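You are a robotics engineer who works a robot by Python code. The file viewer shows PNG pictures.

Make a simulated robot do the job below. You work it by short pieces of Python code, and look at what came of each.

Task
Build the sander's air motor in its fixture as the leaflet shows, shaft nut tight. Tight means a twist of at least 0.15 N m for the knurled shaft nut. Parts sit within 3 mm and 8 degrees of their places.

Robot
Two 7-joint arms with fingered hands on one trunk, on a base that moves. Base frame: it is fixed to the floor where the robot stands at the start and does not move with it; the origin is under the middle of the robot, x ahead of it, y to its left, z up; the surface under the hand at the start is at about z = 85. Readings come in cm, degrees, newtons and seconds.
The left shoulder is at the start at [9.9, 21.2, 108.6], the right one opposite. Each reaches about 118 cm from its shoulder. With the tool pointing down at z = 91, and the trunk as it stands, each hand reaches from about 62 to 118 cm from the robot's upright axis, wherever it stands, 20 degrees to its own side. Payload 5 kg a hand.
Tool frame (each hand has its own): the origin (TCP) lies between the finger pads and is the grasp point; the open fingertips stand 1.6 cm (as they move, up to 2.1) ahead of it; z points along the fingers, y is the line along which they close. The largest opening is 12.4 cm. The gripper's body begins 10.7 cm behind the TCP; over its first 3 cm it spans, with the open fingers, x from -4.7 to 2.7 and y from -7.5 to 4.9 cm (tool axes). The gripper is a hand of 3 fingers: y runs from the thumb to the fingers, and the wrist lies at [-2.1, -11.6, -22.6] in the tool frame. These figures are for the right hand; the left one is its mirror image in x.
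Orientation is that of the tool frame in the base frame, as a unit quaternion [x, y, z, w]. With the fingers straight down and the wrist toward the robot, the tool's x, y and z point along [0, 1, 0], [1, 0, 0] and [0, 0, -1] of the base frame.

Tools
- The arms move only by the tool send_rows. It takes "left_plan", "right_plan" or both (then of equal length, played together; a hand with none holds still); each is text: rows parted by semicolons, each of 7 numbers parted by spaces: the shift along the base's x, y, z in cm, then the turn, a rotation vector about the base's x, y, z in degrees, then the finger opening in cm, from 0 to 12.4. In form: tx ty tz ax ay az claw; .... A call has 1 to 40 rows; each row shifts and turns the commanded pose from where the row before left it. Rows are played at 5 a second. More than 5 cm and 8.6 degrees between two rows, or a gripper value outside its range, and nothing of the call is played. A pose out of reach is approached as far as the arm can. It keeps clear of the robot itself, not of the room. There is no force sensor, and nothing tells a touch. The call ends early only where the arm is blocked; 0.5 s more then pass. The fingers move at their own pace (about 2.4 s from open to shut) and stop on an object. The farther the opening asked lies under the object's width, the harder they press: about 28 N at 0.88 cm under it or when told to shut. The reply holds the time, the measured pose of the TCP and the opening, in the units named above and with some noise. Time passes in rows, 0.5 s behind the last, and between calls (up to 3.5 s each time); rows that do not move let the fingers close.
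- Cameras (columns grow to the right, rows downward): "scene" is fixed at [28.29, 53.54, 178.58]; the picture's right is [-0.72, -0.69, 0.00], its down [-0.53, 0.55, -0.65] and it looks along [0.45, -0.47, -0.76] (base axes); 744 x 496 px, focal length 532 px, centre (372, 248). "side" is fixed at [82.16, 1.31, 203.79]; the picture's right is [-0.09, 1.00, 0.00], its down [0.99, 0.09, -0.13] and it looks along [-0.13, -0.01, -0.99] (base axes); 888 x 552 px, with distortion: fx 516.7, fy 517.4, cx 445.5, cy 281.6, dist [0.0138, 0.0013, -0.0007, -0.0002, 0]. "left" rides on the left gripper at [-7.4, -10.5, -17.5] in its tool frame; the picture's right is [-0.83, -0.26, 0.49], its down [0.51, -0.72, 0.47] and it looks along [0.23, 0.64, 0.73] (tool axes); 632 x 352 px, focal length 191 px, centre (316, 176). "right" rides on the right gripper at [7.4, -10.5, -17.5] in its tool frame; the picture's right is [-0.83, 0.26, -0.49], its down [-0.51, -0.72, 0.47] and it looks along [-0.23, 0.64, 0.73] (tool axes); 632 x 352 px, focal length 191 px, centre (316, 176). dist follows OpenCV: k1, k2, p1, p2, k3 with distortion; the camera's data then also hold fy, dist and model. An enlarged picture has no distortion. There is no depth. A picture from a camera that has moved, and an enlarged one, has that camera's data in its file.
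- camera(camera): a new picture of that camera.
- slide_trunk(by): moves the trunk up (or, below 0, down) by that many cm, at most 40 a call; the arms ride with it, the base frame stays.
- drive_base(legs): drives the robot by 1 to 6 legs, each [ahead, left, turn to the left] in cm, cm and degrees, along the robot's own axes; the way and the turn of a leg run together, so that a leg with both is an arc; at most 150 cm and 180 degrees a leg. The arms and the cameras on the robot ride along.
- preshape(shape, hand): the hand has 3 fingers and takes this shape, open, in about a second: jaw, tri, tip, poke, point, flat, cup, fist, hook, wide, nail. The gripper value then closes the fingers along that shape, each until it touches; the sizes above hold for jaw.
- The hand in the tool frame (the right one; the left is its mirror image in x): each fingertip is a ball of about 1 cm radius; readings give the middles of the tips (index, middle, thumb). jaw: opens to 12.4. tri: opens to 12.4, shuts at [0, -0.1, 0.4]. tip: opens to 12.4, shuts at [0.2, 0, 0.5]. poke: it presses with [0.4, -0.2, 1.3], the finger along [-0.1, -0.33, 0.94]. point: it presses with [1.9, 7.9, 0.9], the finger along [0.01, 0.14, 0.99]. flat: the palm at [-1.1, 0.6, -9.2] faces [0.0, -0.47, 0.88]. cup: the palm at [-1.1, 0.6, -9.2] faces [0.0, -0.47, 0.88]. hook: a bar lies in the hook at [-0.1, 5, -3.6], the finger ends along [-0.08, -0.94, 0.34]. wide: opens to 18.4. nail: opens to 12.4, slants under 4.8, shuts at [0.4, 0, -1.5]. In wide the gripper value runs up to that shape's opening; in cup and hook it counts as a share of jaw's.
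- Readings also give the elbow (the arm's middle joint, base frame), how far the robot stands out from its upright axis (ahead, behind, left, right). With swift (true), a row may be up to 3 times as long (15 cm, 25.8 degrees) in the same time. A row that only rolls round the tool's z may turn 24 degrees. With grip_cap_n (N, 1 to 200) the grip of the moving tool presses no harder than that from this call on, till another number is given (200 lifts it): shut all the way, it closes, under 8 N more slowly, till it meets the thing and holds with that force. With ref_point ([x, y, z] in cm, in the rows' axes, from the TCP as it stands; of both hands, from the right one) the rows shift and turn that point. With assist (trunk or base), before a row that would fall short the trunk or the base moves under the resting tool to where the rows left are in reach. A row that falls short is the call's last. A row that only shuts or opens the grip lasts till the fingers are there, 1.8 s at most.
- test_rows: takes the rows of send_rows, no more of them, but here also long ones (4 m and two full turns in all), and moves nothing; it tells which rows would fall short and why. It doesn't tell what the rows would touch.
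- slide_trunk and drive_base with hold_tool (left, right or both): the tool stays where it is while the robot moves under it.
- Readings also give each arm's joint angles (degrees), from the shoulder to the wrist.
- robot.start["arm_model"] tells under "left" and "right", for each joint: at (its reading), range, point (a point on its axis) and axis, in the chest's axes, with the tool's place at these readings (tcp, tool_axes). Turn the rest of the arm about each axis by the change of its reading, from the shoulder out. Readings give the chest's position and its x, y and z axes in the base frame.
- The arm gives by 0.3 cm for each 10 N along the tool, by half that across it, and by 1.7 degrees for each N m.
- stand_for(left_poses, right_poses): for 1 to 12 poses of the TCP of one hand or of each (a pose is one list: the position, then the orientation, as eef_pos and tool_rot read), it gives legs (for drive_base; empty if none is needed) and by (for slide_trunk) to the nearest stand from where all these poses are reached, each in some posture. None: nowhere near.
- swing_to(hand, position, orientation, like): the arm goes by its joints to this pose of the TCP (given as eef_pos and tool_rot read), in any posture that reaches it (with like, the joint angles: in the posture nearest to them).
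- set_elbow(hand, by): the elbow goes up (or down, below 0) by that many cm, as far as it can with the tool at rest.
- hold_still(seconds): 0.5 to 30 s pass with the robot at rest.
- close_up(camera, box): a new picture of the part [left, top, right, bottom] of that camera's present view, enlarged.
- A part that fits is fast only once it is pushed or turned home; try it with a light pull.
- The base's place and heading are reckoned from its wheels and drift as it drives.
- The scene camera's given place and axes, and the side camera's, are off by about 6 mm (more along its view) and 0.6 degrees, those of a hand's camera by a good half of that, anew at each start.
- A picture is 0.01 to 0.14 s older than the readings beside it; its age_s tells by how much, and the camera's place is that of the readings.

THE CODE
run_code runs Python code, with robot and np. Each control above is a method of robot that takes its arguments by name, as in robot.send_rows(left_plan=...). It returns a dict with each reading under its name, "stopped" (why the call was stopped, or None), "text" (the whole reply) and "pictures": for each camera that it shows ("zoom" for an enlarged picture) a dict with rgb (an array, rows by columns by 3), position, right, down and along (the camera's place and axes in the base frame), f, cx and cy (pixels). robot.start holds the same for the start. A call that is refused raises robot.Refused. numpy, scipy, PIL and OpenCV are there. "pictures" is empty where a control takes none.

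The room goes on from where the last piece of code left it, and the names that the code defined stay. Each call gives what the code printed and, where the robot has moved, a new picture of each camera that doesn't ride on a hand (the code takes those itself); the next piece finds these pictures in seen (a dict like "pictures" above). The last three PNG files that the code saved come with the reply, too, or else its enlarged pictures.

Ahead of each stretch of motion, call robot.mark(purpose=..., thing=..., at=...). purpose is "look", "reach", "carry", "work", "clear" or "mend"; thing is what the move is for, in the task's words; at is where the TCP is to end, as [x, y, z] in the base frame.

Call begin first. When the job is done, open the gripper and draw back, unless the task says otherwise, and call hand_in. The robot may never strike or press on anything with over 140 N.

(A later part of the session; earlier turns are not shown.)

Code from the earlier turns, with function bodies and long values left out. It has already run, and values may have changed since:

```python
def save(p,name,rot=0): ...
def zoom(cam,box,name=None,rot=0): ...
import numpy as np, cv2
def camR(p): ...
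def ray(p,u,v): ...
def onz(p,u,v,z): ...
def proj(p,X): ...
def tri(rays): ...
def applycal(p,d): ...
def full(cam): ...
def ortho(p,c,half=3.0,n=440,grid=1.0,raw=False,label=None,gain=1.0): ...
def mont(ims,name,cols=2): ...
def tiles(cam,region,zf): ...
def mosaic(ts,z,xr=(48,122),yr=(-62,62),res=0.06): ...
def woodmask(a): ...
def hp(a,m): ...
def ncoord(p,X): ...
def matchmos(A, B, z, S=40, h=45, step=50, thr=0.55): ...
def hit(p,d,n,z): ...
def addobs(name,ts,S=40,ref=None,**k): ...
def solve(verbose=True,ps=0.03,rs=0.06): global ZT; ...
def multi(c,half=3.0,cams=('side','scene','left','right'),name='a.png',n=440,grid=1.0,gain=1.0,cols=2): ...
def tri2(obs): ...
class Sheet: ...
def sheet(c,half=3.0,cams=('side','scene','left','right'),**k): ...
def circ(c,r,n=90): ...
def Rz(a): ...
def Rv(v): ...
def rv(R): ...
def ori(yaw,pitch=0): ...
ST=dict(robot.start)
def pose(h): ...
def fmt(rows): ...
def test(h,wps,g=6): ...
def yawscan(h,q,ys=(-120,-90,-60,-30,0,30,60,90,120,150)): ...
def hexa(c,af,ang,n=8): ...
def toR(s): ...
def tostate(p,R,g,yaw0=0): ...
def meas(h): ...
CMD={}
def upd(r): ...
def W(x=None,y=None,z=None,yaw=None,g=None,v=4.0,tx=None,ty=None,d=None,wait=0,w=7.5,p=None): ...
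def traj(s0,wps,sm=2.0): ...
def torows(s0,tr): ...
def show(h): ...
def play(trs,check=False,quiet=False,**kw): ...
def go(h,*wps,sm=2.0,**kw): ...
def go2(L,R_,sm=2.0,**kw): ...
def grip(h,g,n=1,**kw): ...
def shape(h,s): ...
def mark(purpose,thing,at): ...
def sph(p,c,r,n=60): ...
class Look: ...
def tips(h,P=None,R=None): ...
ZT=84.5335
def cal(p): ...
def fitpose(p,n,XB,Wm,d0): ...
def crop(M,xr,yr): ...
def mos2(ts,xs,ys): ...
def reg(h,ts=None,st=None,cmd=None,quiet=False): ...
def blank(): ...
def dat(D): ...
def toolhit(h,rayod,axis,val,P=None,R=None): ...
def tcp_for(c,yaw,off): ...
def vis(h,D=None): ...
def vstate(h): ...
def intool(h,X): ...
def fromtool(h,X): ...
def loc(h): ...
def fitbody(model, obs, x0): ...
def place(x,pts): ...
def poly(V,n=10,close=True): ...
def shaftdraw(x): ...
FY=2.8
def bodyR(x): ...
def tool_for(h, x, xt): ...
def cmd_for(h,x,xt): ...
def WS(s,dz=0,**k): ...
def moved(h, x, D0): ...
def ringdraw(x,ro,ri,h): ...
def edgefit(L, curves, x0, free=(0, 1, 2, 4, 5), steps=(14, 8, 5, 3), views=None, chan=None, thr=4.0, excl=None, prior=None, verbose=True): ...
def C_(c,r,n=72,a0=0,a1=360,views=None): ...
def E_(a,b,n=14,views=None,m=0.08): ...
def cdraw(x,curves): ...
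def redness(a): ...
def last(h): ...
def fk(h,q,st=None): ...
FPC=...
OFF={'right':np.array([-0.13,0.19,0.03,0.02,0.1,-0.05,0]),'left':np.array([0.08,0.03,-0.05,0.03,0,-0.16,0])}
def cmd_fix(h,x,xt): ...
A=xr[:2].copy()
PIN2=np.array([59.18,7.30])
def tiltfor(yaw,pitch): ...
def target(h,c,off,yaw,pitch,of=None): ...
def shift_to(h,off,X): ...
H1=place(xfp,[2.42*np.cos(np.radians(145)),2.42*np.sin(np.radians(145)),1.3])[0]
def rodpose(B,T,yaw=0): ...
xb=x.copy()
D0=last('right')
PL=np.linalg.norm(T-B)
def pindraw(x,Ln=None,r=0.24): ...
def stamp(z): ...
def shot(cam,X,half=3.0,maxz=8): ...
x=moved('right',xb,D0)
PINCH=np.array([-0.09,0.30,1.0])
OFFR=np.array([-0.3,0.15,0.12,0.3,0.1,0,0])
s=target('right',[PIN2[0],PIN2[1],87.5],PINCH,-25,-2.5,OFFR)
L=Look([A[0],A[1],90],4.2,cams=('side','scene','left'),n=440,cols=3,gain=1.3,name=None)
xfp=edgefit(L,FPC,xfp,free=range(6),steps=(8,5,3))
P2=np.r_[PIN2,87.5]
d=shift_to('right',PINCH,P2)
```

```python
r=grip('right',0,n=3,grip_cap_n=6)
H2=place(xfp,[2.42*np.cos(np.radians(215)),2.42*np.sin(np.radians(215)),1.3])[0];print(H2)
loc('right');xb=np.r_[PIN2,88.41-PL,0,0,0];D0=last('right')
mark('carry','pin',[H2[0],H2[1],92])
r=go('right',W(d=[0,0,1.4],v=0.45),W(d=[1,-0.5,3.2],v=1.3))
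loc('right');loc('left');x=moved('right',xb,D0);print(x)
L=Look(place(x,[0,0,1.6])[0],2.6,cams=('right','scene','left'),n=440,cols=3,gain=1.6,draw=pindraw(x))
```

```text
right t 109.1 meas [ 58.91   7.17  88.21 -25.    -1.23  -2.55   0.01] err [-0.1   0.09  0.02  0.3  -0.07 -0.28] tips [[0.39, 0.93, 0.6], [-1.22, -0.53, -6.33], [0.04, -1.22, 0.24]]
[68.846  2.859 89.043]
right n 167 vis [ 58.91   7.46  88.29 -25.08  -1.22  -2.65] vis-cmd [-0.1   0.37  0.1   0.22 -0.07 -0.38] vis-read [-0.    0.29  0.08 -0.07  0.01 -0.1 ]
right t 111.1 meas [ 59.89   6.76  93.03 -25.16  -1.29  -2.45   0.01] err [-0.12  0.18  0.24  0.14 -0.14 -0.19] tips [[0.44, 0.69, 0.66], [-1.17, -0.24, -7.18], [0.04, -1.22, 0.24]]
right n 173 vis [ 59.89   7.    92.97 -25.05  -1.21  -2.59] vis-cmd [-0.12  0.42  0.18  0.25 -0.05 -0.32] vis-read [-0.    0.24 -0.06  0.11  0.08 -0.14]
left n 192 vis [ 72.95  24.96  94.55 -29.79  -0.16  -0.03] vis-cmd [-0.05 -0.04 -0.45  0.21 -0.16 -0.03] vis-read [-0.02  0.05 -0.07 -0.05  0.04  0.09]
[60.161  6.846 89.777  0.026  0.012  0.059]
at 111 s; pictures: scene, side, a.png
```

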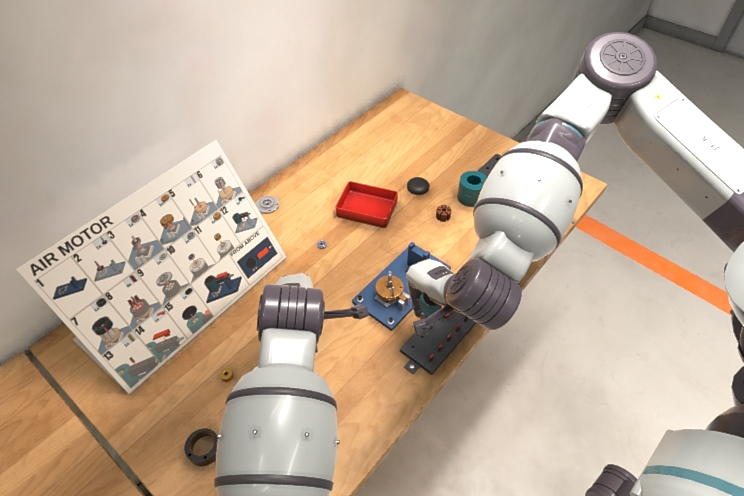

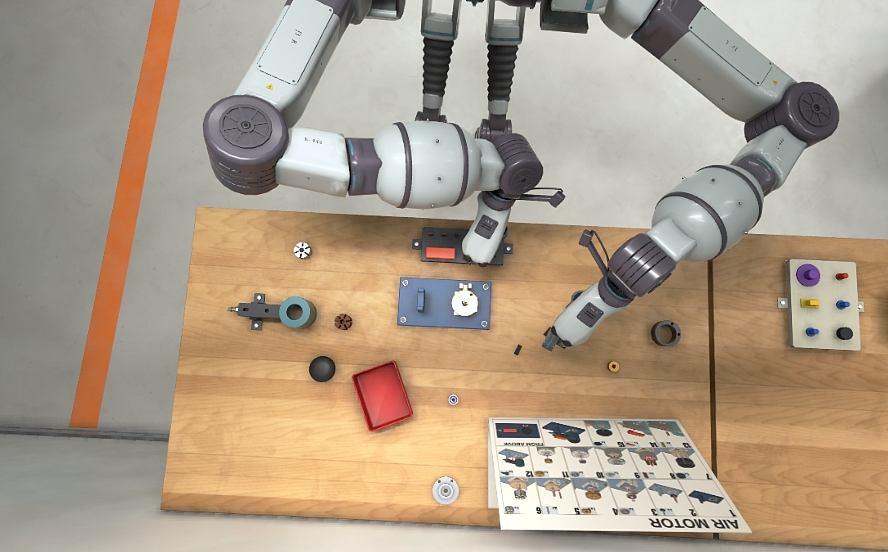

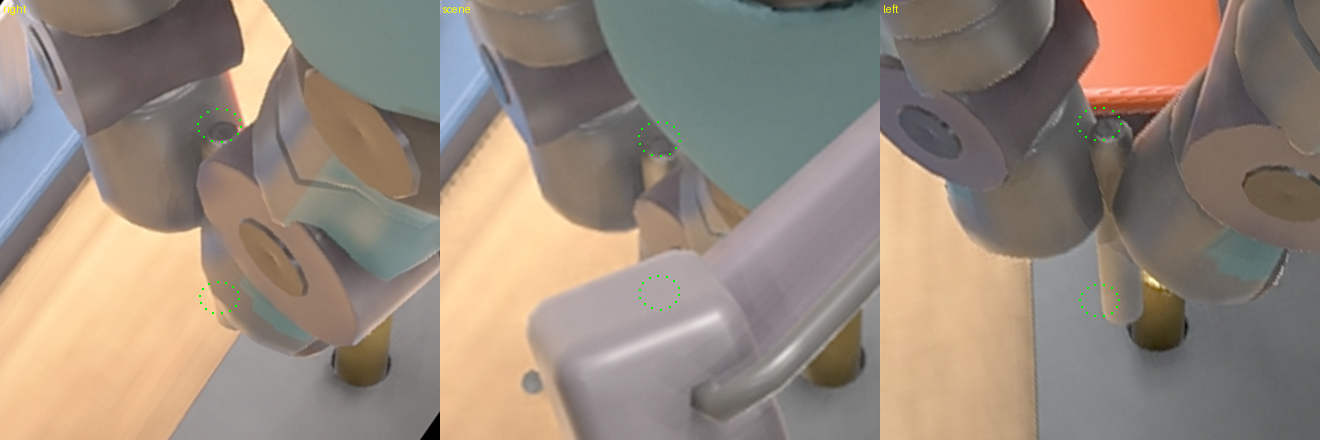

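```python
T,e=L.tri((222,132),(659,146),(1110,130));B,e2=L.tri((1123,306),(235,313));print(T,e,B,e2,np.linalg.norm(T-B),intool('right',T),intool('right',B))
B=T+(B-T)/np.linalg.norm(B-T)*PL
x=rodpose(B,T);print(x)
xb=x.copy();D0=last('right')
s=cmd_for('right',x,np.r_[H2[:2],89.55,0,0,0]);print(s)
r=go('right',WS(s,0.9,v=2.2),WS(s,v=0.5),sm=3,check=True)
print(ST['right_elbow'])
loc('right');loc('left');x=moved('right',xb,D0);print(x)
L=Look([H2[0],H2[1],90.6],2.6,cams=('right','scene','left'),n=440,cols=3,gain=1.6,draw=pindraw(x)+[circ(H2,.3,16)])
```

```text
[60.055  6.991 93.186] [0.015 0.021 0.022] [59.871  6.946 89.791] [0.003 0.003] 3.4004077654422717 [ 0.061  0.165 -0.206] [-0.057 -0.151  3.178]
[59.876  6.947 89.876  0.    -0.762  3.088]
[ 68.811   2.453  92.463 -25.35   -0.397  -5.353   0.   ]
right t 113.5 meas [ 68.84   2.71  92.56 -25.04  -0.4   -5.56   0.01] err [ 0.03  0.26  0.1   0.31 -0.01 -0.21] tips [[0.44, 0.69, 0.66], [-1.17, -0.24, -7.18], [0.11, -1.23, 0.28]]
[52.62, -36.13, 127.78]
right n 162 vis [ 68.76   2.94  92.65 -25.01  -0.37  -5.77] vis-cmd [-0.05  0.49  0.19  0.34  0.03 -0.41] vis-read [-0.08  0.23  0.09  0.03  0.03 -0.21]
left n 182 vis [ 72.94  24.97  94.57 -29.77  -0.15  -0.04] vis-cmd [-0.06 -0.03 -0.43  0.23 -0.15 -0.04] vis-read [-0.01  0.05 -0.08 -0.03  0.05  0.08]
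[68.922  2.931 89.561  0.091  0.07  -0.09 ]
at 113 s; pictures: scene, side, a.png
```

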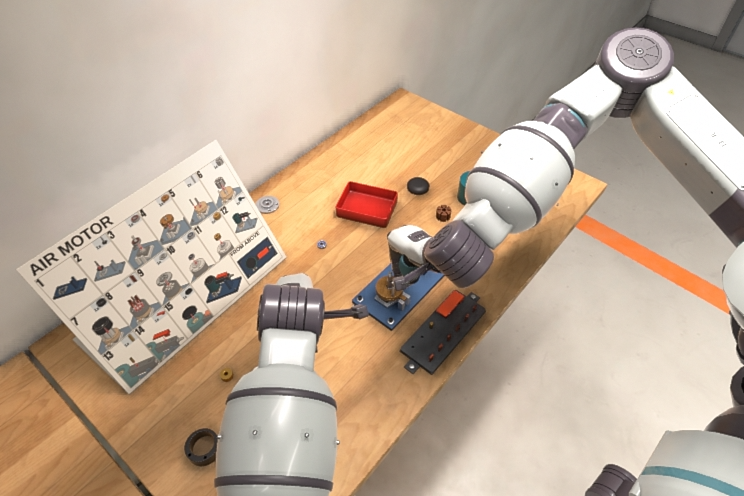

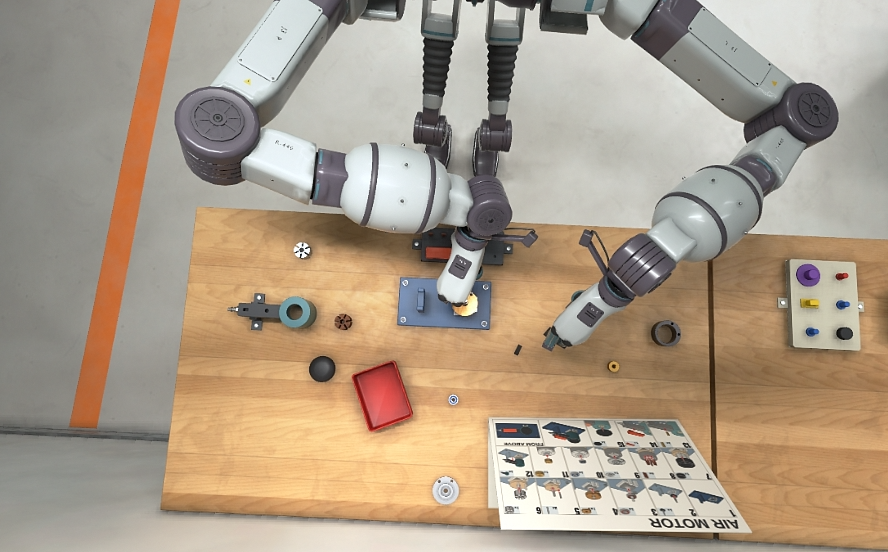

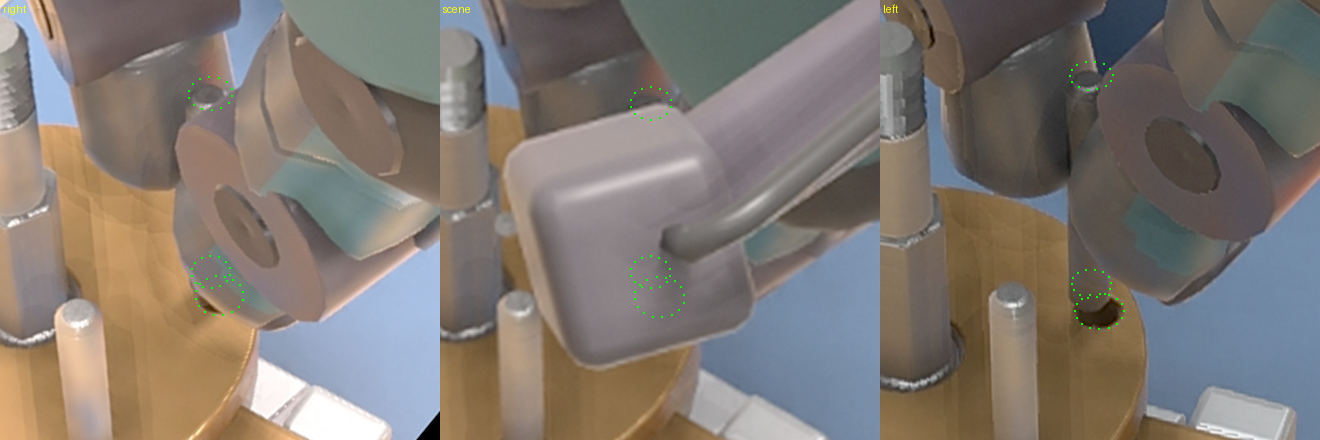

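```python
T,e=L.tri((205,97),(1086,80));print(T,e,intool('right',T))
L3=Look([H2[0],H2[1],89.3],1.0,cams=('right','left'),n=440,cols=2,gain=1.2)
```

```text
[68.963  2.969 92.828] [0.002 0.002] [ 0.118  0.183 -0.154]
at 113 s; pictures: a.png
```

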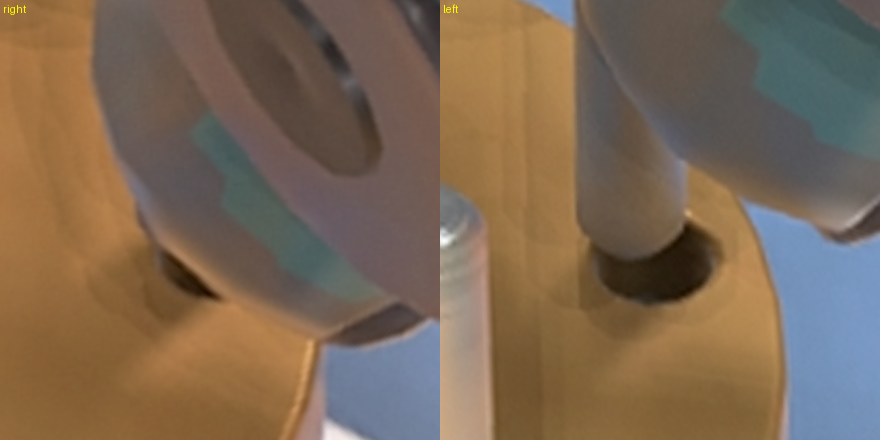

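```python
Bs=[L3.onz(632,219,z) for z in(89.4,89.5,89.6)]
for b in Bs: print(b,np.linalg.norm(T-b),proj(L3.V[0],b))
B=L3.onz(632,219,T[2]-PL);x=rodpose(B,T);print(x)
xb=x.copy();D0=last('right')
d=np.r_[H2[:2],89.2]-x[:3];print(d)
r=go('right',W(d=d,v=0.2))
loc('right');loc('left');x=moved('right',xb,D0);print(x)
L3=Look([H2[0],H2[1],89.3],1.0,cams=('right','left'),n=440,cols=2,gain=1.2,draw=pindraw(x)+[circ(H2,.3,16)])
```

```text
[68.924  2.994 89.4  ] 3.428692610933481 [188.511 218.727]
[68.886  3.084 89.5  ] 3.3312583092288923 [183.602 223.039]
[68.848  3.174 89.6  ] 3.2369367325712735 [178.636 227.401]
[68.881  3.096 89.513  0.     2.196  1.414]
[-0.035 -0.237 -0.313]
right t 114.6 meas [ 68.71   2.43  92.35 -25.04  -0.6   -5.68   0.01] err [-0.07  0.21  0.2   0.31 -0.2  -0.33] tips [[0.44, 0.69, 0.66], [-1.17, -0.24, -7.18], [0.11, -1.23, 0.28]]
right n 160 vis [ 68.76   2.65  92.29 -25.02  -0.36  -5.81] vis-cmd [-0.01  0.44  0.14  0.33  0.04 -0.46] vis-read [ 0.05  0.22 -0.06  0.02  0.24 -0.13]
left n 180 vis [ 72.93  24.98  94.58 -29.77  -0.15  -0.05] vis-cmd [-0.07 -0.02 -0.42  0.23 -0.15 -0.05] vis-read [-0.01  0.04 -0.07 -0.03  0.04  0.07]
[68.882  2.813 89.147  0.001  2.208  1.372]
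at 115 s; pictures: scene, side, a.png
```

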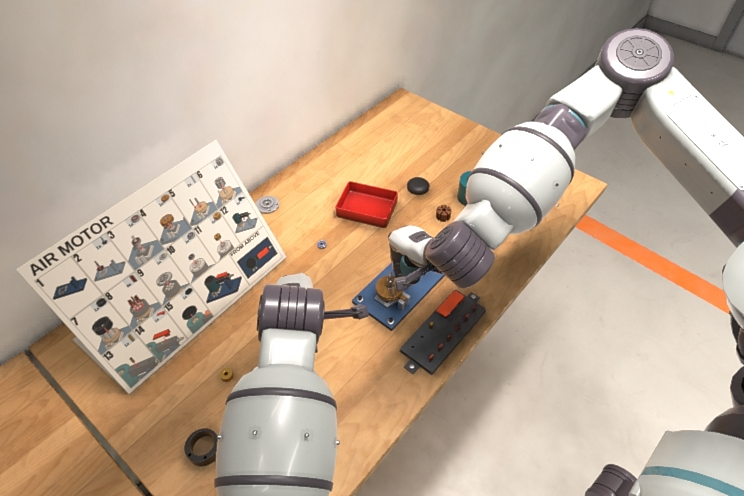

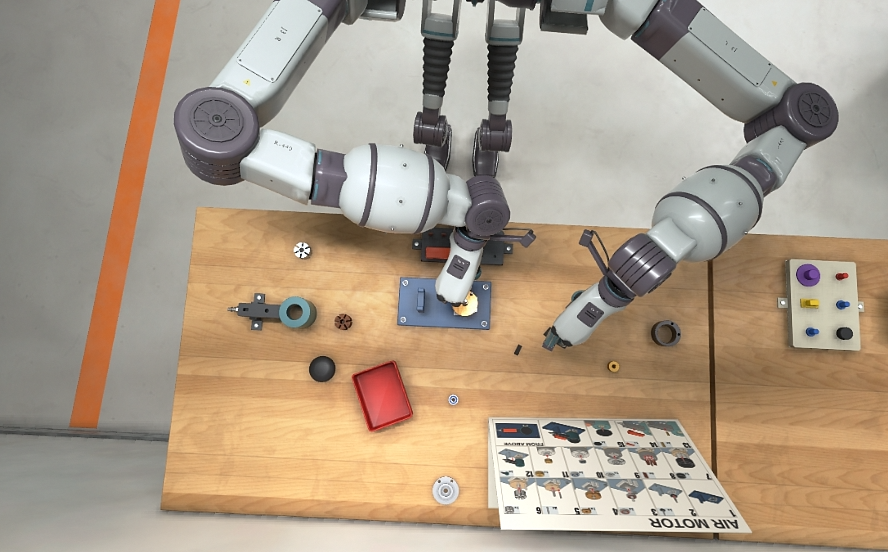

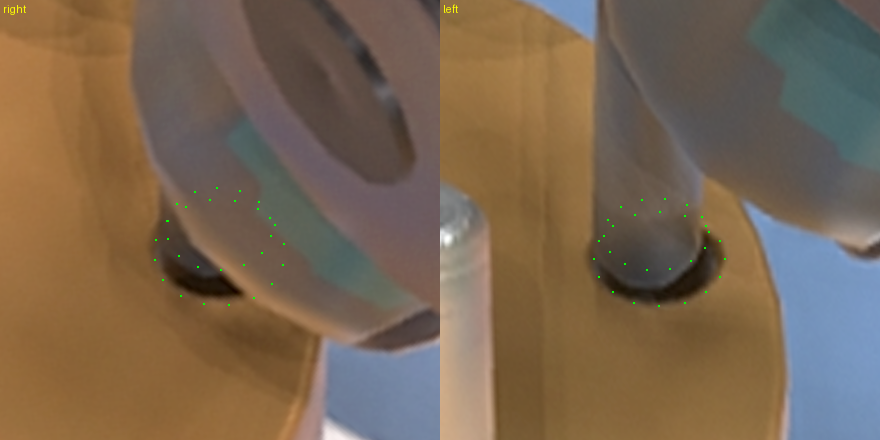

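```python
r=go('right',W(d=[-0.04,0.0,-0.3],v=0.15),W(d=[0,0.04,-0.5],v=0.2))
loc('right');loc('left');x=moved('right',xb,D0);print(x)
L=Look([H2[0],H2[1],90.2],2.6,cams=('right','left'),n=440,cols=2,gain=1.4,draw=pindraw(x)+[circ(H2,.3,16)])
```

```text
right t 116.5 meas [ 68.55   2.33  91.6  -25.04  -0.6   -5.68   0.01] err [-0.19  0.07  0.25  0.31 -0.2  -0.33] tips [[0.44, 0.69, 0.66], [-1.17, -0.24, -7.18], [0.11, -1.23, 0.28]]
right n 156 vis [ 68.62   2.59  91.67 -25.02  -0.34  -5.83] vis-cmd [-0.12  0.33  0.32  0.33  0.06 -0.48] vis-read [ 0.07  0.26  0.07  0.02  0.26 -0.15]
left n 181 vis [ 72.92  24.97  94.59 -29.78  -0.16  -0.05] vis-cmd [-0.08 -0.03 -0.41  0.22 -0.16 -0.05] vis-read [-0.01  0.05 -0.07 -0.04  0.04  0.07]
[68.74   2.746 88.53  -0.001  2.231  1.348]
at 116 s; pictures: scene, side, a.png
```

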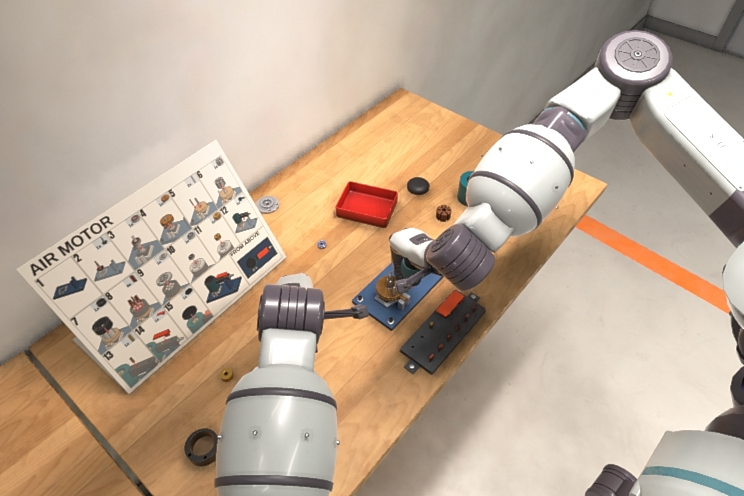

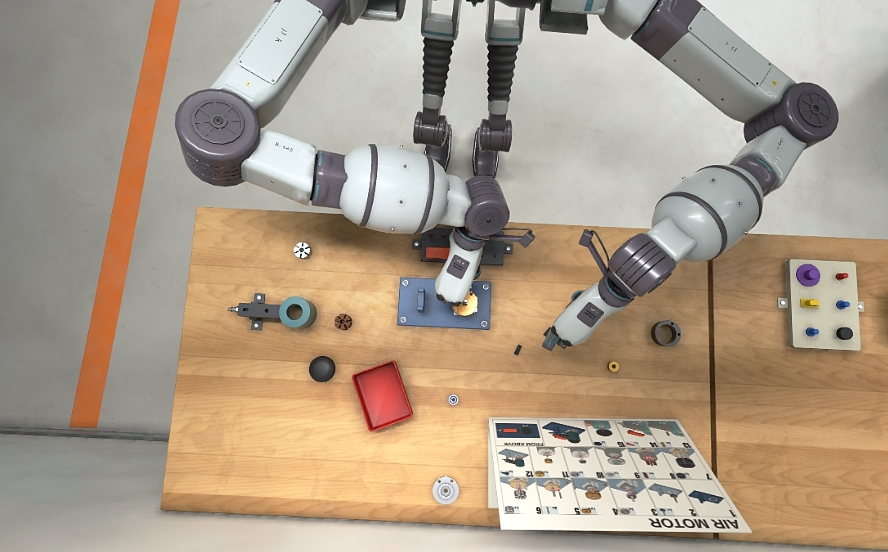

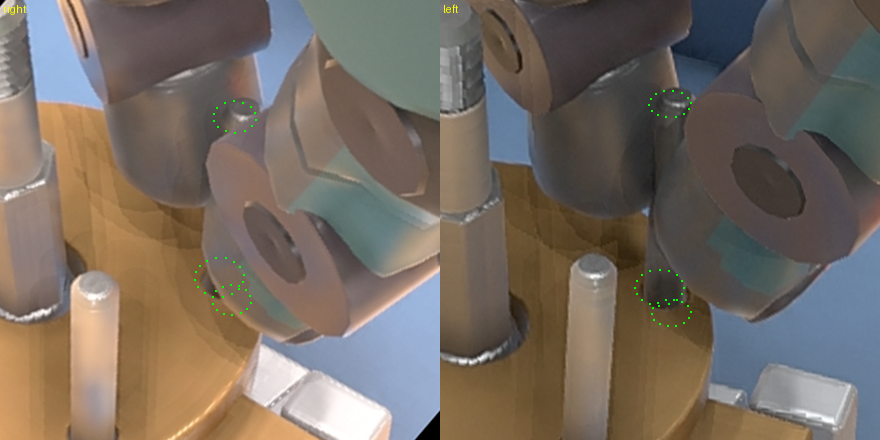

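```python
def rotor_curves(h=2.39):
    cs=[]
    for k in range(6):
        Q=Rz(60*k)
        cs+=[E_(Q@[0.82,s*0.19,h],Q@[1.76,s*0.19,h],6) for s in(1,-1)]
        cs+=[E_(Q@[0.55,-0.3,h],Q@[0.55,0.3,h],4),C_([0,0,h],1.79,10,60*k+11,60*k+54)]
    return cs
RTC=rotor_curves()
L=Look([62.12,-34.0,86.9],2.6,cams=('side','scene'),n=400,gain=1.0,name=None)
xrot=edgefit(L,RTC,np.r_[62.123,-34.007,ZT,-1.5,0,0],free=(0,1,2,3),steps=(6,4,3))
mark('clear','pin',[68.8,2.5,96.5])
r=go('right',W(d=[0.08,0.1,0.17],v=0.3),sm=1,quiet=True)
r=go('right',W(g=1.8,wait=2),sm=1,quiet=True,grip_cap_n=200)
TRI=np.array([0.03,0.15,0.95])
YR=3-(FY+30-xrot[3]);print(YR)
s=target('right',[xrot[0],xrot[1],86.15],TRI,YR,-1.3,np.array([-0.05,0.15,0.12,0.1,0.1,-0.1,0]));print(s)
mark('reach','rotor',s)
r=go('right',W(z=96.8,v=2),WS(s,8,v=4,g=9),check=True,quiet=True)
r=shape('right','tri')
r=go('right',WS(s,4,g=5.6,v=1),WS(s,0,g=4.6,v=1))
print(ST['right_elbow'],ST['right_joint angles'])
loc('right');loc('left');print(shift_to('right',TRI,[xrot[0],xrot[1],86.15]))
L2=Look([62.12,-34.0,86.5],4,cams=('right','scene'),n=360,gain=1.5,name='b.png',draw=cdraw(xrot,RTC))
L=Look([A[0],A[1],90],4.2,cams=('side','scene','left'),n=440,cols=3,gain=1.3,name=None)
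xfp=edgefit(L,FPC,xfp,free=range(6),steps=(8,5,3));L.plot('a.png',draw=cdraw(xfp,FPC))
```

```text
fit [ 62.105 -34.045  84.34   -1.359   0.      0.   ] inliers {0: '111/111'}
-31.159063225919404
[ 61.992 -34.132  86.976 -31.259  -0.773  -1.012   1.8  ]
right t 124.0 meas [ 61.8  -33.94  95.25 -30.92  -1.07  -1.13  11.52] err [-0.19  0.19  0.27  0.34 -0.3  -0.12] tips [[1.22, 7.0, 0.4], [-1.31, 6.61, 0.53], [0.0, -7.2, 0.25]]
right t 126.8 meas [ 61.83 -33.8   87.23 -30.92  -1.07  -1.13   4.36] err [-0.16  0.33  0.25  0.34 -0.3  -0.12] tips [[1.13, 2.99, 0.49], [-1.26, 3.2, 0.38], [-0.03, -2.84, 0.24]]
[26.66, -65.5, 118.9] [139.8, 71.5, -118.3, 133.8, -133.4, 82.0, -80.5]
right n 147 vis [ 62.01 -33.83  87.19 -30.89  -0.89  -1.33] vis-cmd [ 0.01  0.3   0.21  0.37 -0.12 -0.31] vis-read [ 0.18 -0.03 -0.04  0.03  0.18 -0.19]
left n 189 vis [ 72.93  25.    94.61 -29.77  -0.16  -0.07] vis-cmd [-0.07 -0.   -0.39  0.23 -0.16 -0.07] vis-read [ 0.    0.06 -0.08 -0.03  0.03  0.05]
[-0.069 -0.15  -0.095]
fit [70.752  4.347 87.748  2.996 -0.142 -0.212] inliers {0: '85/109', 1: '97/101', 2: '113/118'}
at 127 s; pictures: scene, side, b.png, a.png
```

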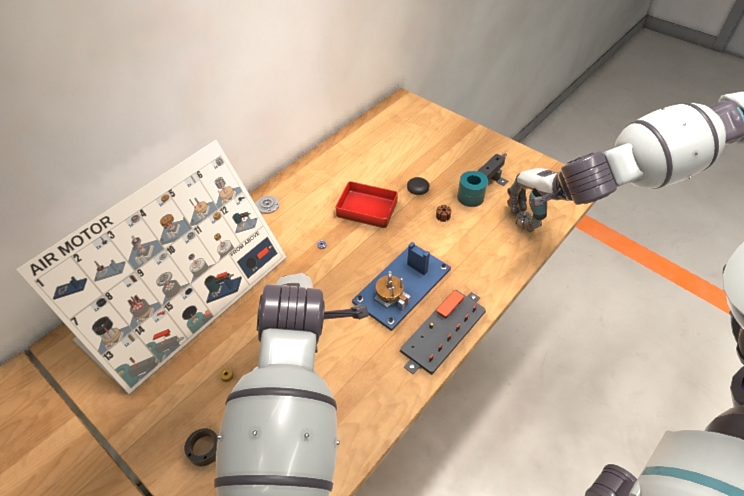

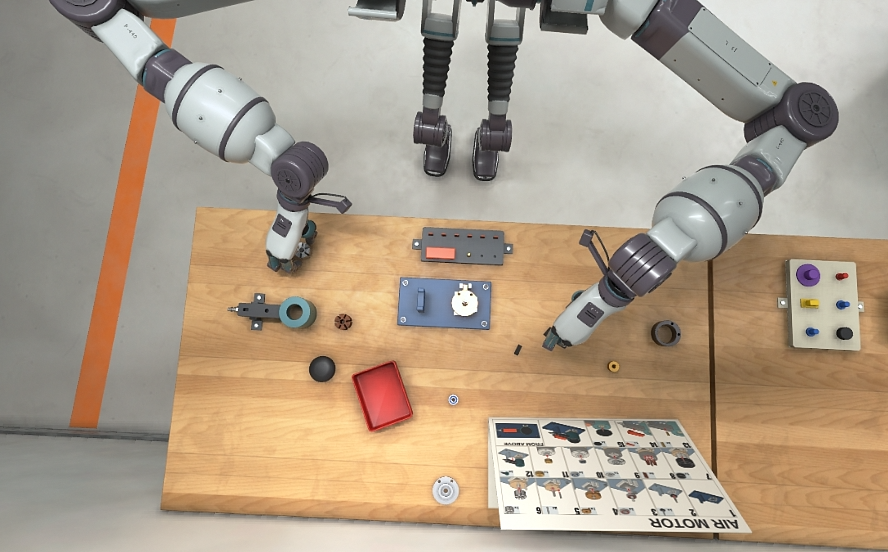

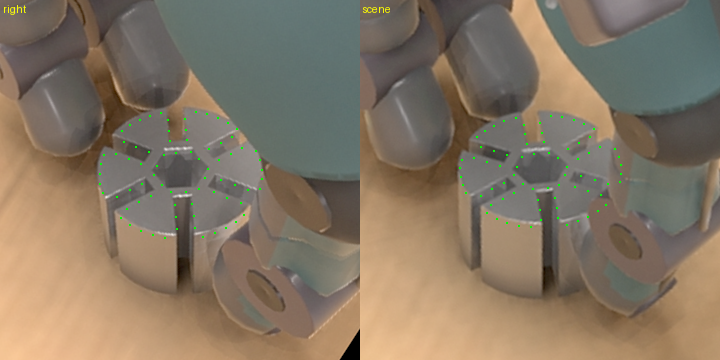

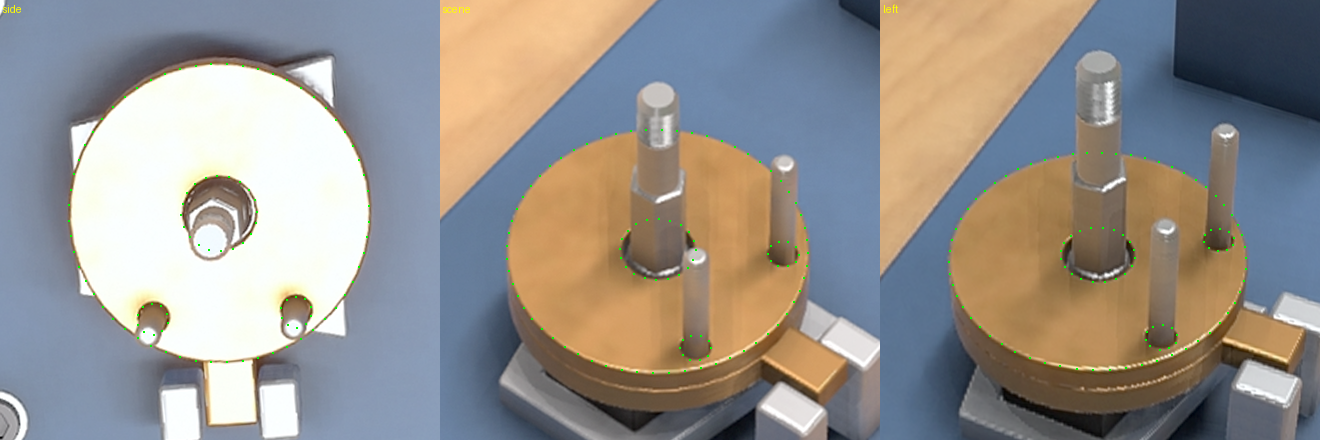

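```python
PT1=L.tri((148,336),(696,256),(1165,227));PT2=L.tri((294,328),(784,162),(1226,131));TOP=L.tri((210,241),(658,95),(1099,63));print(PT1,PT2,TOP)
A=TOP[0][:2].copy()
xrot=np.r_[62.123,-34.007,ZT,-1.4,0,0]
d=shift_to('right',TRI,[xrot[0],xrot[1],86.15])
r=go('right',W(d=d,g=4.0,v=0.3),sm=1,quiet=True,grip_cap_n=14)
r=grip('right',0,n=3,grip_cap_n=14)
mark('carry','rotor',[A[0],A[1],91.6])
r=go('right',W(d=[0,0,2],v=0.8))
loc('right')
L=Look([62.12,-34.0,88.3],2.8,cams=('right','scene','side'),n=440,cols=3,gain=1.3,name=None)
x=edgefit(L,RTC,np.r_[62.123,-34.007,ZT+2,-1.4,0,0],free=range(6),steps=(10,6,4,3));L.plot(draw=cdraw(x,RTC));print(intool('right',x[:3]))
```

```text
(array([68.718,  5.612, 91.95 ]), array([0.007, 0.005, 0.006])) (array([68.874,  2.865, 91.943]), array([0.003, 0.014, 0.012])) (array([70.71 ,  4.379, 93.944]), array([0.007, 0.01 , 0.011]))
right t 129.0 meas [ 61.81 -34.12  86.91 -30.92  -1.07  -1.13   2.69] err [-0.13  0.12  0.03  0.34 -0.3  -0.12] tips [[1.19, 2.21, 0.51], [-1.25, 1.86, 0.42], [-0.01, -2.86, 0.4]]
right t 130.3 meas [ 61.77 -34.07  89.06 -30.92  -1.07  -1.13   2.56] err [-0.17  0.17  0.18  0.34 -0.3  -0.12] tips [[1.11, 2.27, 0.52], [-1.26, 1.82, 0.4], [-0.04, -2.7, 0.52]]
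right n 156 vis [ 62.18 -34.04  89.04 -30.89  -0.88  -1.31] vis-cmd [ 0.23  0.21  0.16  0.36 -0.11 -0.3 ] vis-read [ 0.41  0.03 -0.02  0.03  0.19 -0.18]
fit [ 62.08  -34.04   86.55   -0.215  -0.675   0.416] inliers {0: '17/19', 1: '15/16', 2: '19/21'}
[-0.049 -0.149  2.491]
at 130 s; pictures: scene, side, a.png
```

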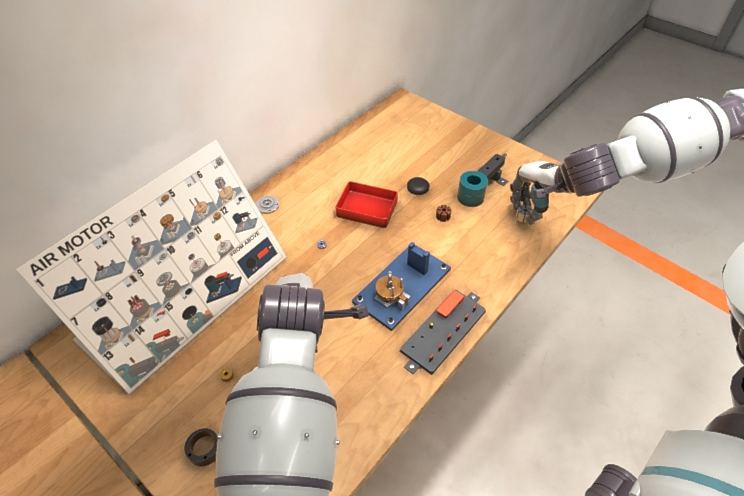

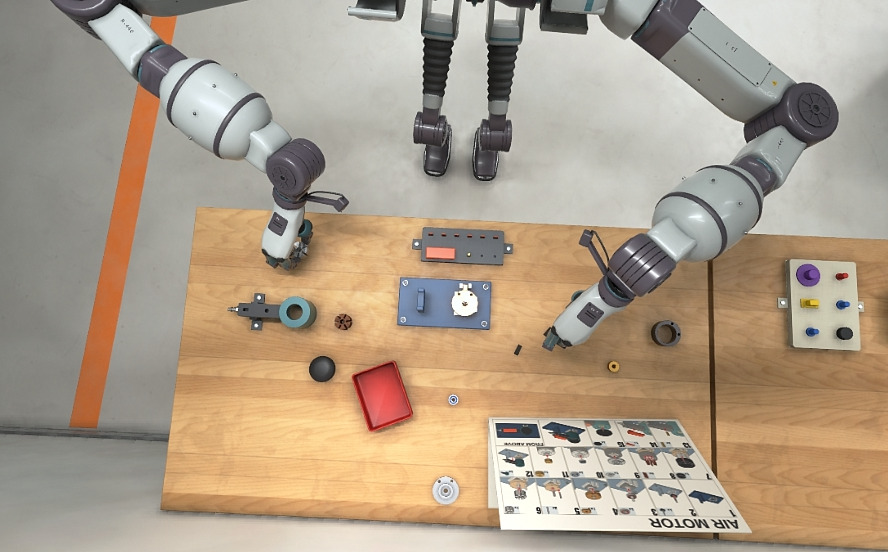

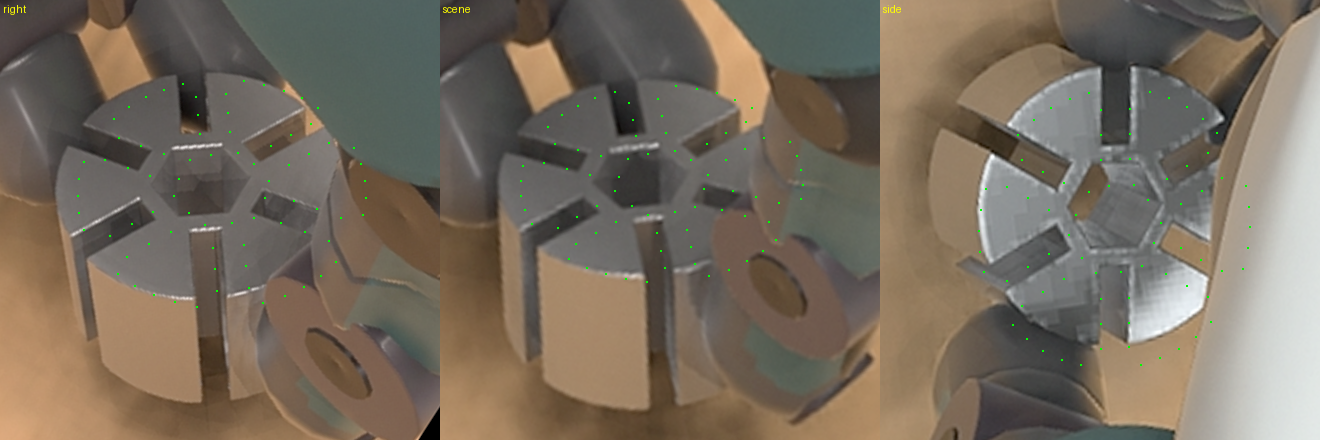

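```python
X,e=L.tri((199,180),(642,181),(1115,204));print(X,e)
x=edgefit(L,RTC,np.r_[X-[0,0,2.39],-1.0,0,0],free=range(6),steps=(8,6,4,3));L.plot('b.png',draw=cdraw(x,RTC));print(intool('right',x[:3]))
xb=x.copy();D0=last('right')
OFF['right']=np.array([-0.12,0.33,0.15,0.3,0.05,-0.2,0])
s=cmd_fix('right',x,np.r_[A,94.4,FY+30,0,0]);print(s)
assert abs(s[4])<5 and abs(s[5])<6
r=go('right',W(d=[0.5,3,5],v=2.2),W(s[0]-3,s[1]-14,s[2]+1.7,yaw=s[3]-10,v=3.5),WS(s,1.5,v=3),WS(s,v=0.8),sm=3,check=True)
print(ST['right_elbow'])
loc('right');loc('left');x=moved('right',xb,D0);print(x)
L=Look([A[0],A[1],95.3],3.2,cams=('right','scene','left'),n=440,cols=3,gain=1.3,name=None)
x=edgefit(L,RTC,x,free=range(6),steps=(6,4,3));L.plot(draw=cdraw(x,RTC)+[hexa([A[0],A[1],91.25],1.0,FY+30)]);print(intool('right',x[:3]))
```

```text
[ 62.402 -34.042  88.868] [0.033 0.032 0.01 ]
fit [ 62.342 -34.048  86.572  -1.007  -1.16    1.31 ] inliers {0: '77/84', 1: '58/64', 2: '79/86'}
[0.079 0.08  2.475]
[70.666  3.893 96.717  2.589  1.642 -1.826  0.   ]
right t 134.4 meas [70.67  3.95 96.86  2.92  1.26 -1.83  2.62] err [ 0.    0.06  0.14  0.33 -0.38 -0.01] tips [[1.3, 2.19, 0.49], [-1.2, 1.88, 0.41], [0.0, -2.71, 0.29]]
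[50.03, -42.2, 127.4]
right n 158 vis [70.54  4.16 96.91  2.78  1.47 -1.85] vis-cmd [-0.12  0.27  0.2   0.2  -0.17 -0.03] vis-read [-0.13  0.21  0.05 -0.13  0.21 -0.02]
left n 175 vis [ 72.95  24.97  94.57 -29.78  -0.15  -0.04] vis-cmd [-0.05 -0.03 -0.43  0.22 -0.15 -0.04] vis-read [-0.01  0.06 -0.08 -0.04  0.04  0.07]
[70.699  4.307 94.445 32.694 -0.219  0.178]
fit [70.712  4.329 94.432 34.071  0.277 -0.49 ] inliers {0: '83/87', 1: '87/94', 2: '81/93'}
[0.1   0.094 2.489]
at 134 s; pictures: scene, side, b.png, a.png
```

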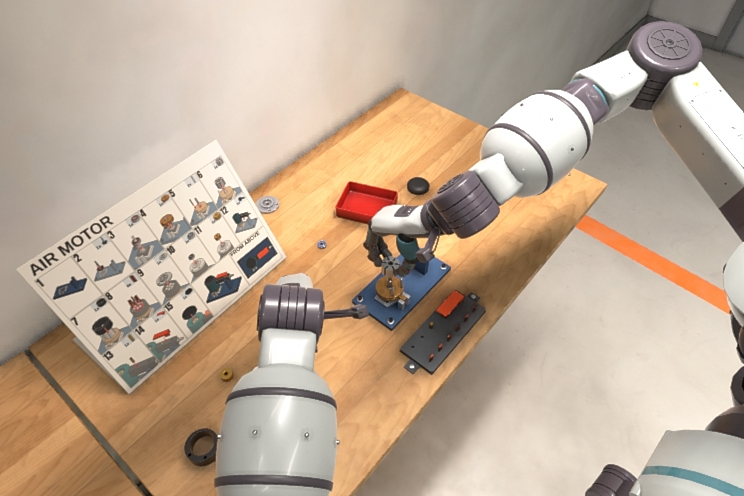

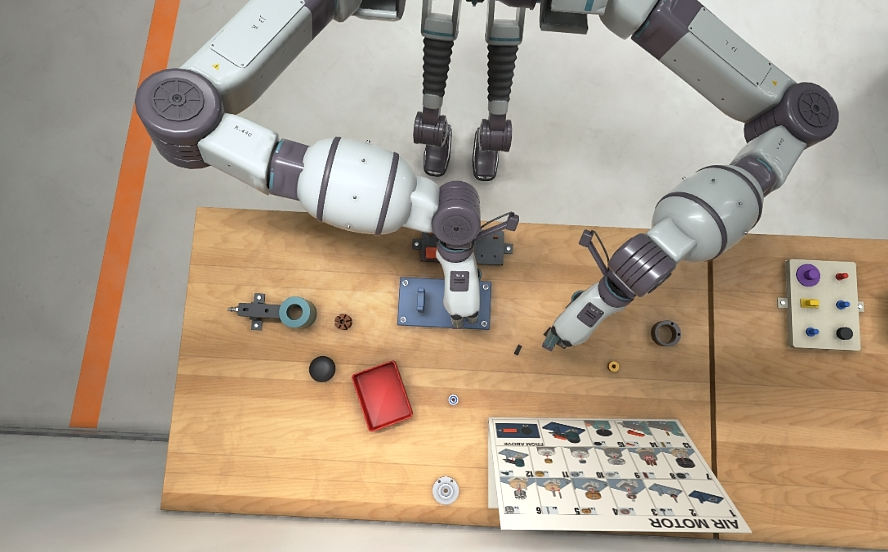

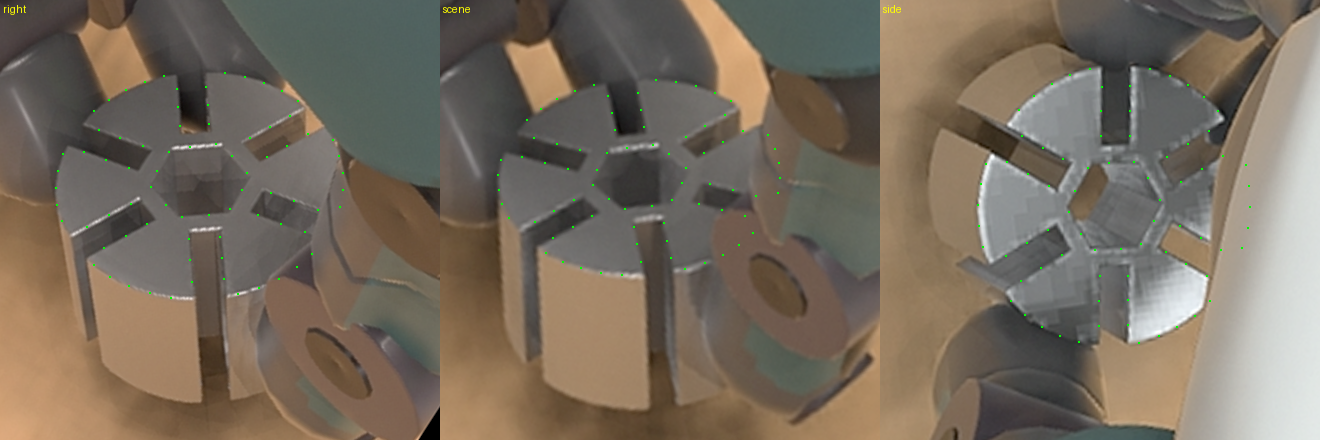

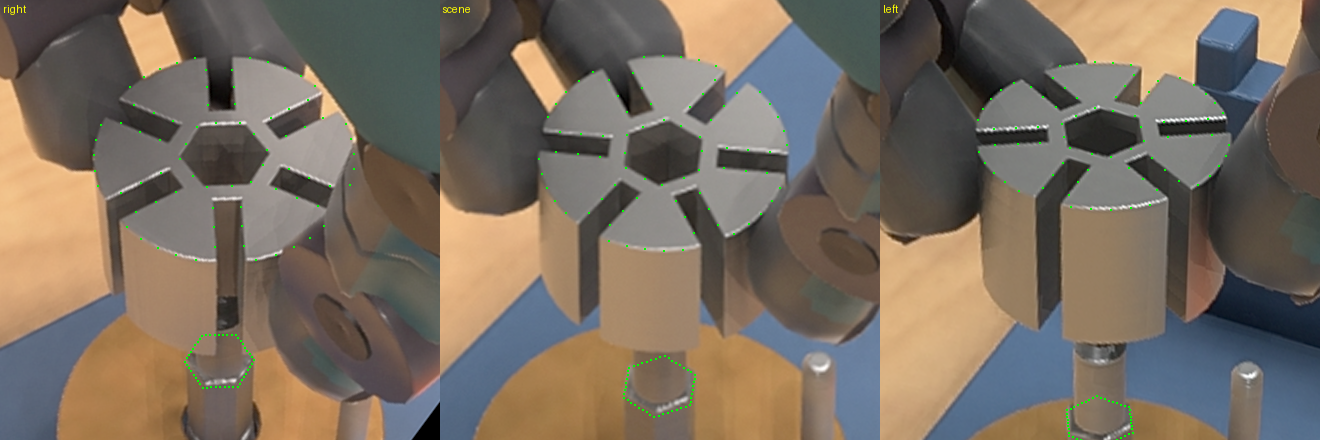

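```python
def step(h,x,xt,curves,c,half,cams,free=range(6),v=0.7,first=None,chan=None,steps=(6,4,3),extra=(),gain=1.3,other=True,excl=None):
    global L
    xb=x.copy();D0=last(h);s=cmd_for(h,x,np.array(xt,float));dz=CMD[h][2]-s[2]
    f=min(first if first is not None else 0.25,abs(dz)/2)
    go(h,WS(s,dz-f,v=0.3,w=3),WS(s,v=v))
    loc(h)
    if other: loc('left' if h=='right' else 'right')
    x=moved(h,xb,D0);print('pred',x)
    L=Look(c,half,cams=cams,n=440,cols=3,gain=gain,name=None)
    x=edgefit(L,curves,x,free=free,steps=steps,chan=chan,excl=excl);L.plot(draw=cdraw(x,curves)+list(extra));return x
x=step('right',x,np.r_[A,91.55,FY+30,0,0],RTC,[A[0],A[1],92.4],3.2,('right','scene','left'))
```

```text
right t 136.3 meas [70.41  4.18 94.03  1.3   1.23 -1.69  2.64] err [-0.27  0.22  0.19 -0.02 -0.1  -0.33] tips [[1.3, 2.19, 0.49], [-1.2, 1.88, 0.41], [0.0, -2.71, 0.29]]
right n 152 vis [70.44  4.28 93.99  1.36  1.32 -1.71] vis-cmd [-0.24  0.32  0.15  0.04 -0.01 -0.34] vis-read [ 0.03  0.1  -0.04  0.06  0.09 -0.02]
left n 175 vis [ 72.93  24.97  94.59 -29.77  -0.14  -0.05] vis-cmd [-0.07 -0.03 -0.41  0.23 -0.14 -0.05] vis-read [-0.02  0.05 -0.06 -0.02  0.06  0.07]
pred [70.609  4.435 91.506 32.646  0.164 -0.316]
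fit [70.6    4.416 91.532 33.193 -0.219 -0.484] inliers {0: '81/87', 1: '87/89', 2: '76/88'}
at 136 s; pictures: scene, side, a.png
```

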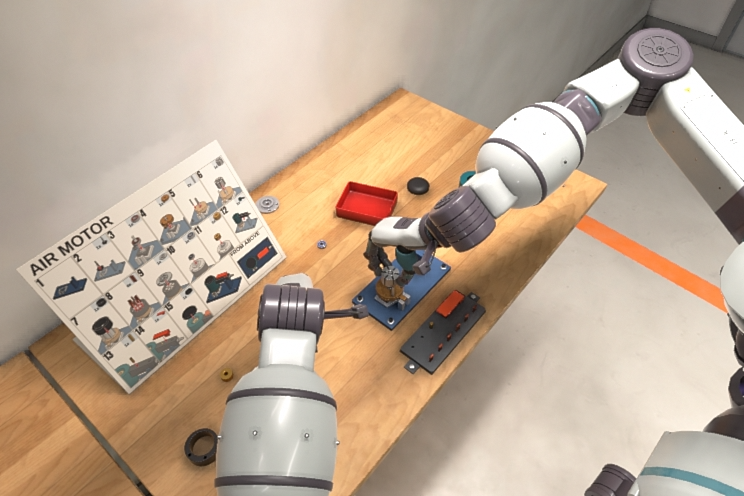

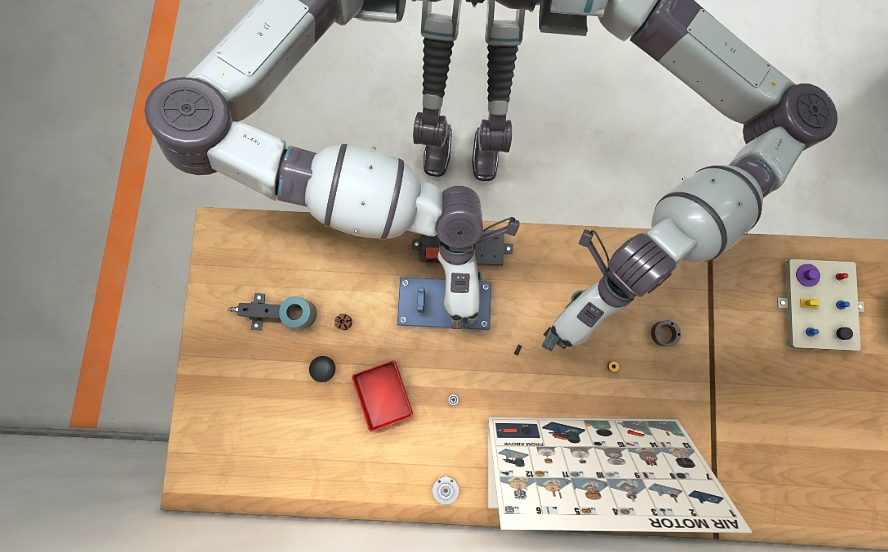

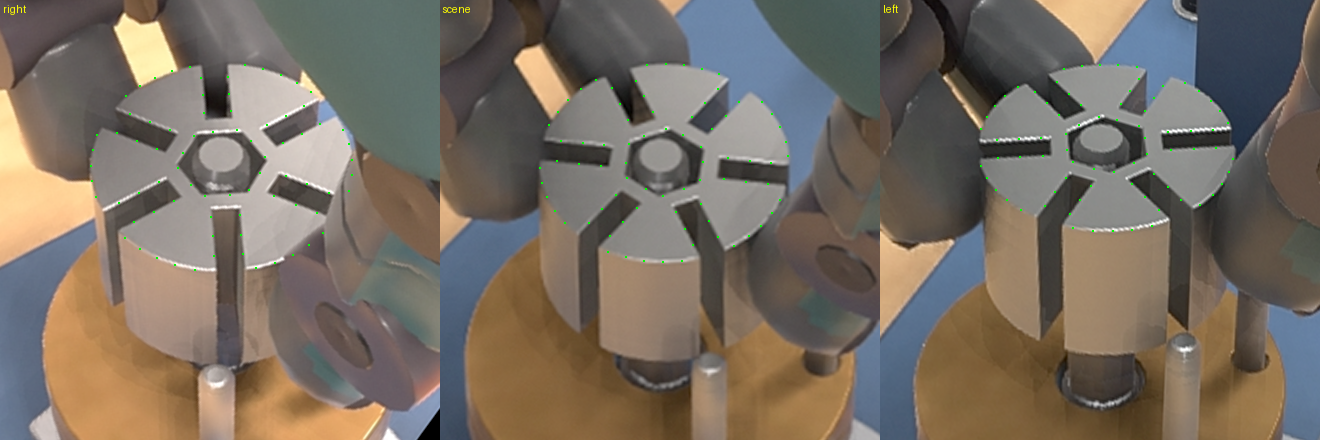

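```python
x=step('right',x,np.r_[A,90.8,FY+30,0,0],RTC,[A[0],A[1],91.8],3.2,('right','scene','left'),v=0.25,first=0.08)
```

```text
right t 137.6 meas [70.61  4.23 93.29  1.3   1.55 -1.2   2.66] err [-0.2   0.32  0.18  0.38  0.01 -0.31] tips [[1.3, 2.19, 0.49], [-1.2, 1.88, 0.41], [0.0, -2.71, 0.29]]
right n 153 vis [70.59  4.23 93.27  1.36  1.61 -1.27] vis-cmd [-0.23  0.32  0.16  0.44  0.07 -0.38] vis-read [-0.02  0.   -0.02  0.06  0.06 -0.07]
left n 175 vis [ 72.95  24.97  94.56 -29.77  -0.14  -0.03] vis-cmd [-0.05 -0.03 -0.44  0.23 -0.14 -0.03] vis-read [-0.01  0.05 -0.08 -0.03  0.05  0.09]
pred [70.723  4.386 90.813 33.202  0.072 -0.045]
fit [70.712  4.392 90.817 32.188 -0.491  0.104] inliers {0: '87/91', 1: '87/94', 2: '87/93'}
at 138 s; pictures: scene, side, a.png
```

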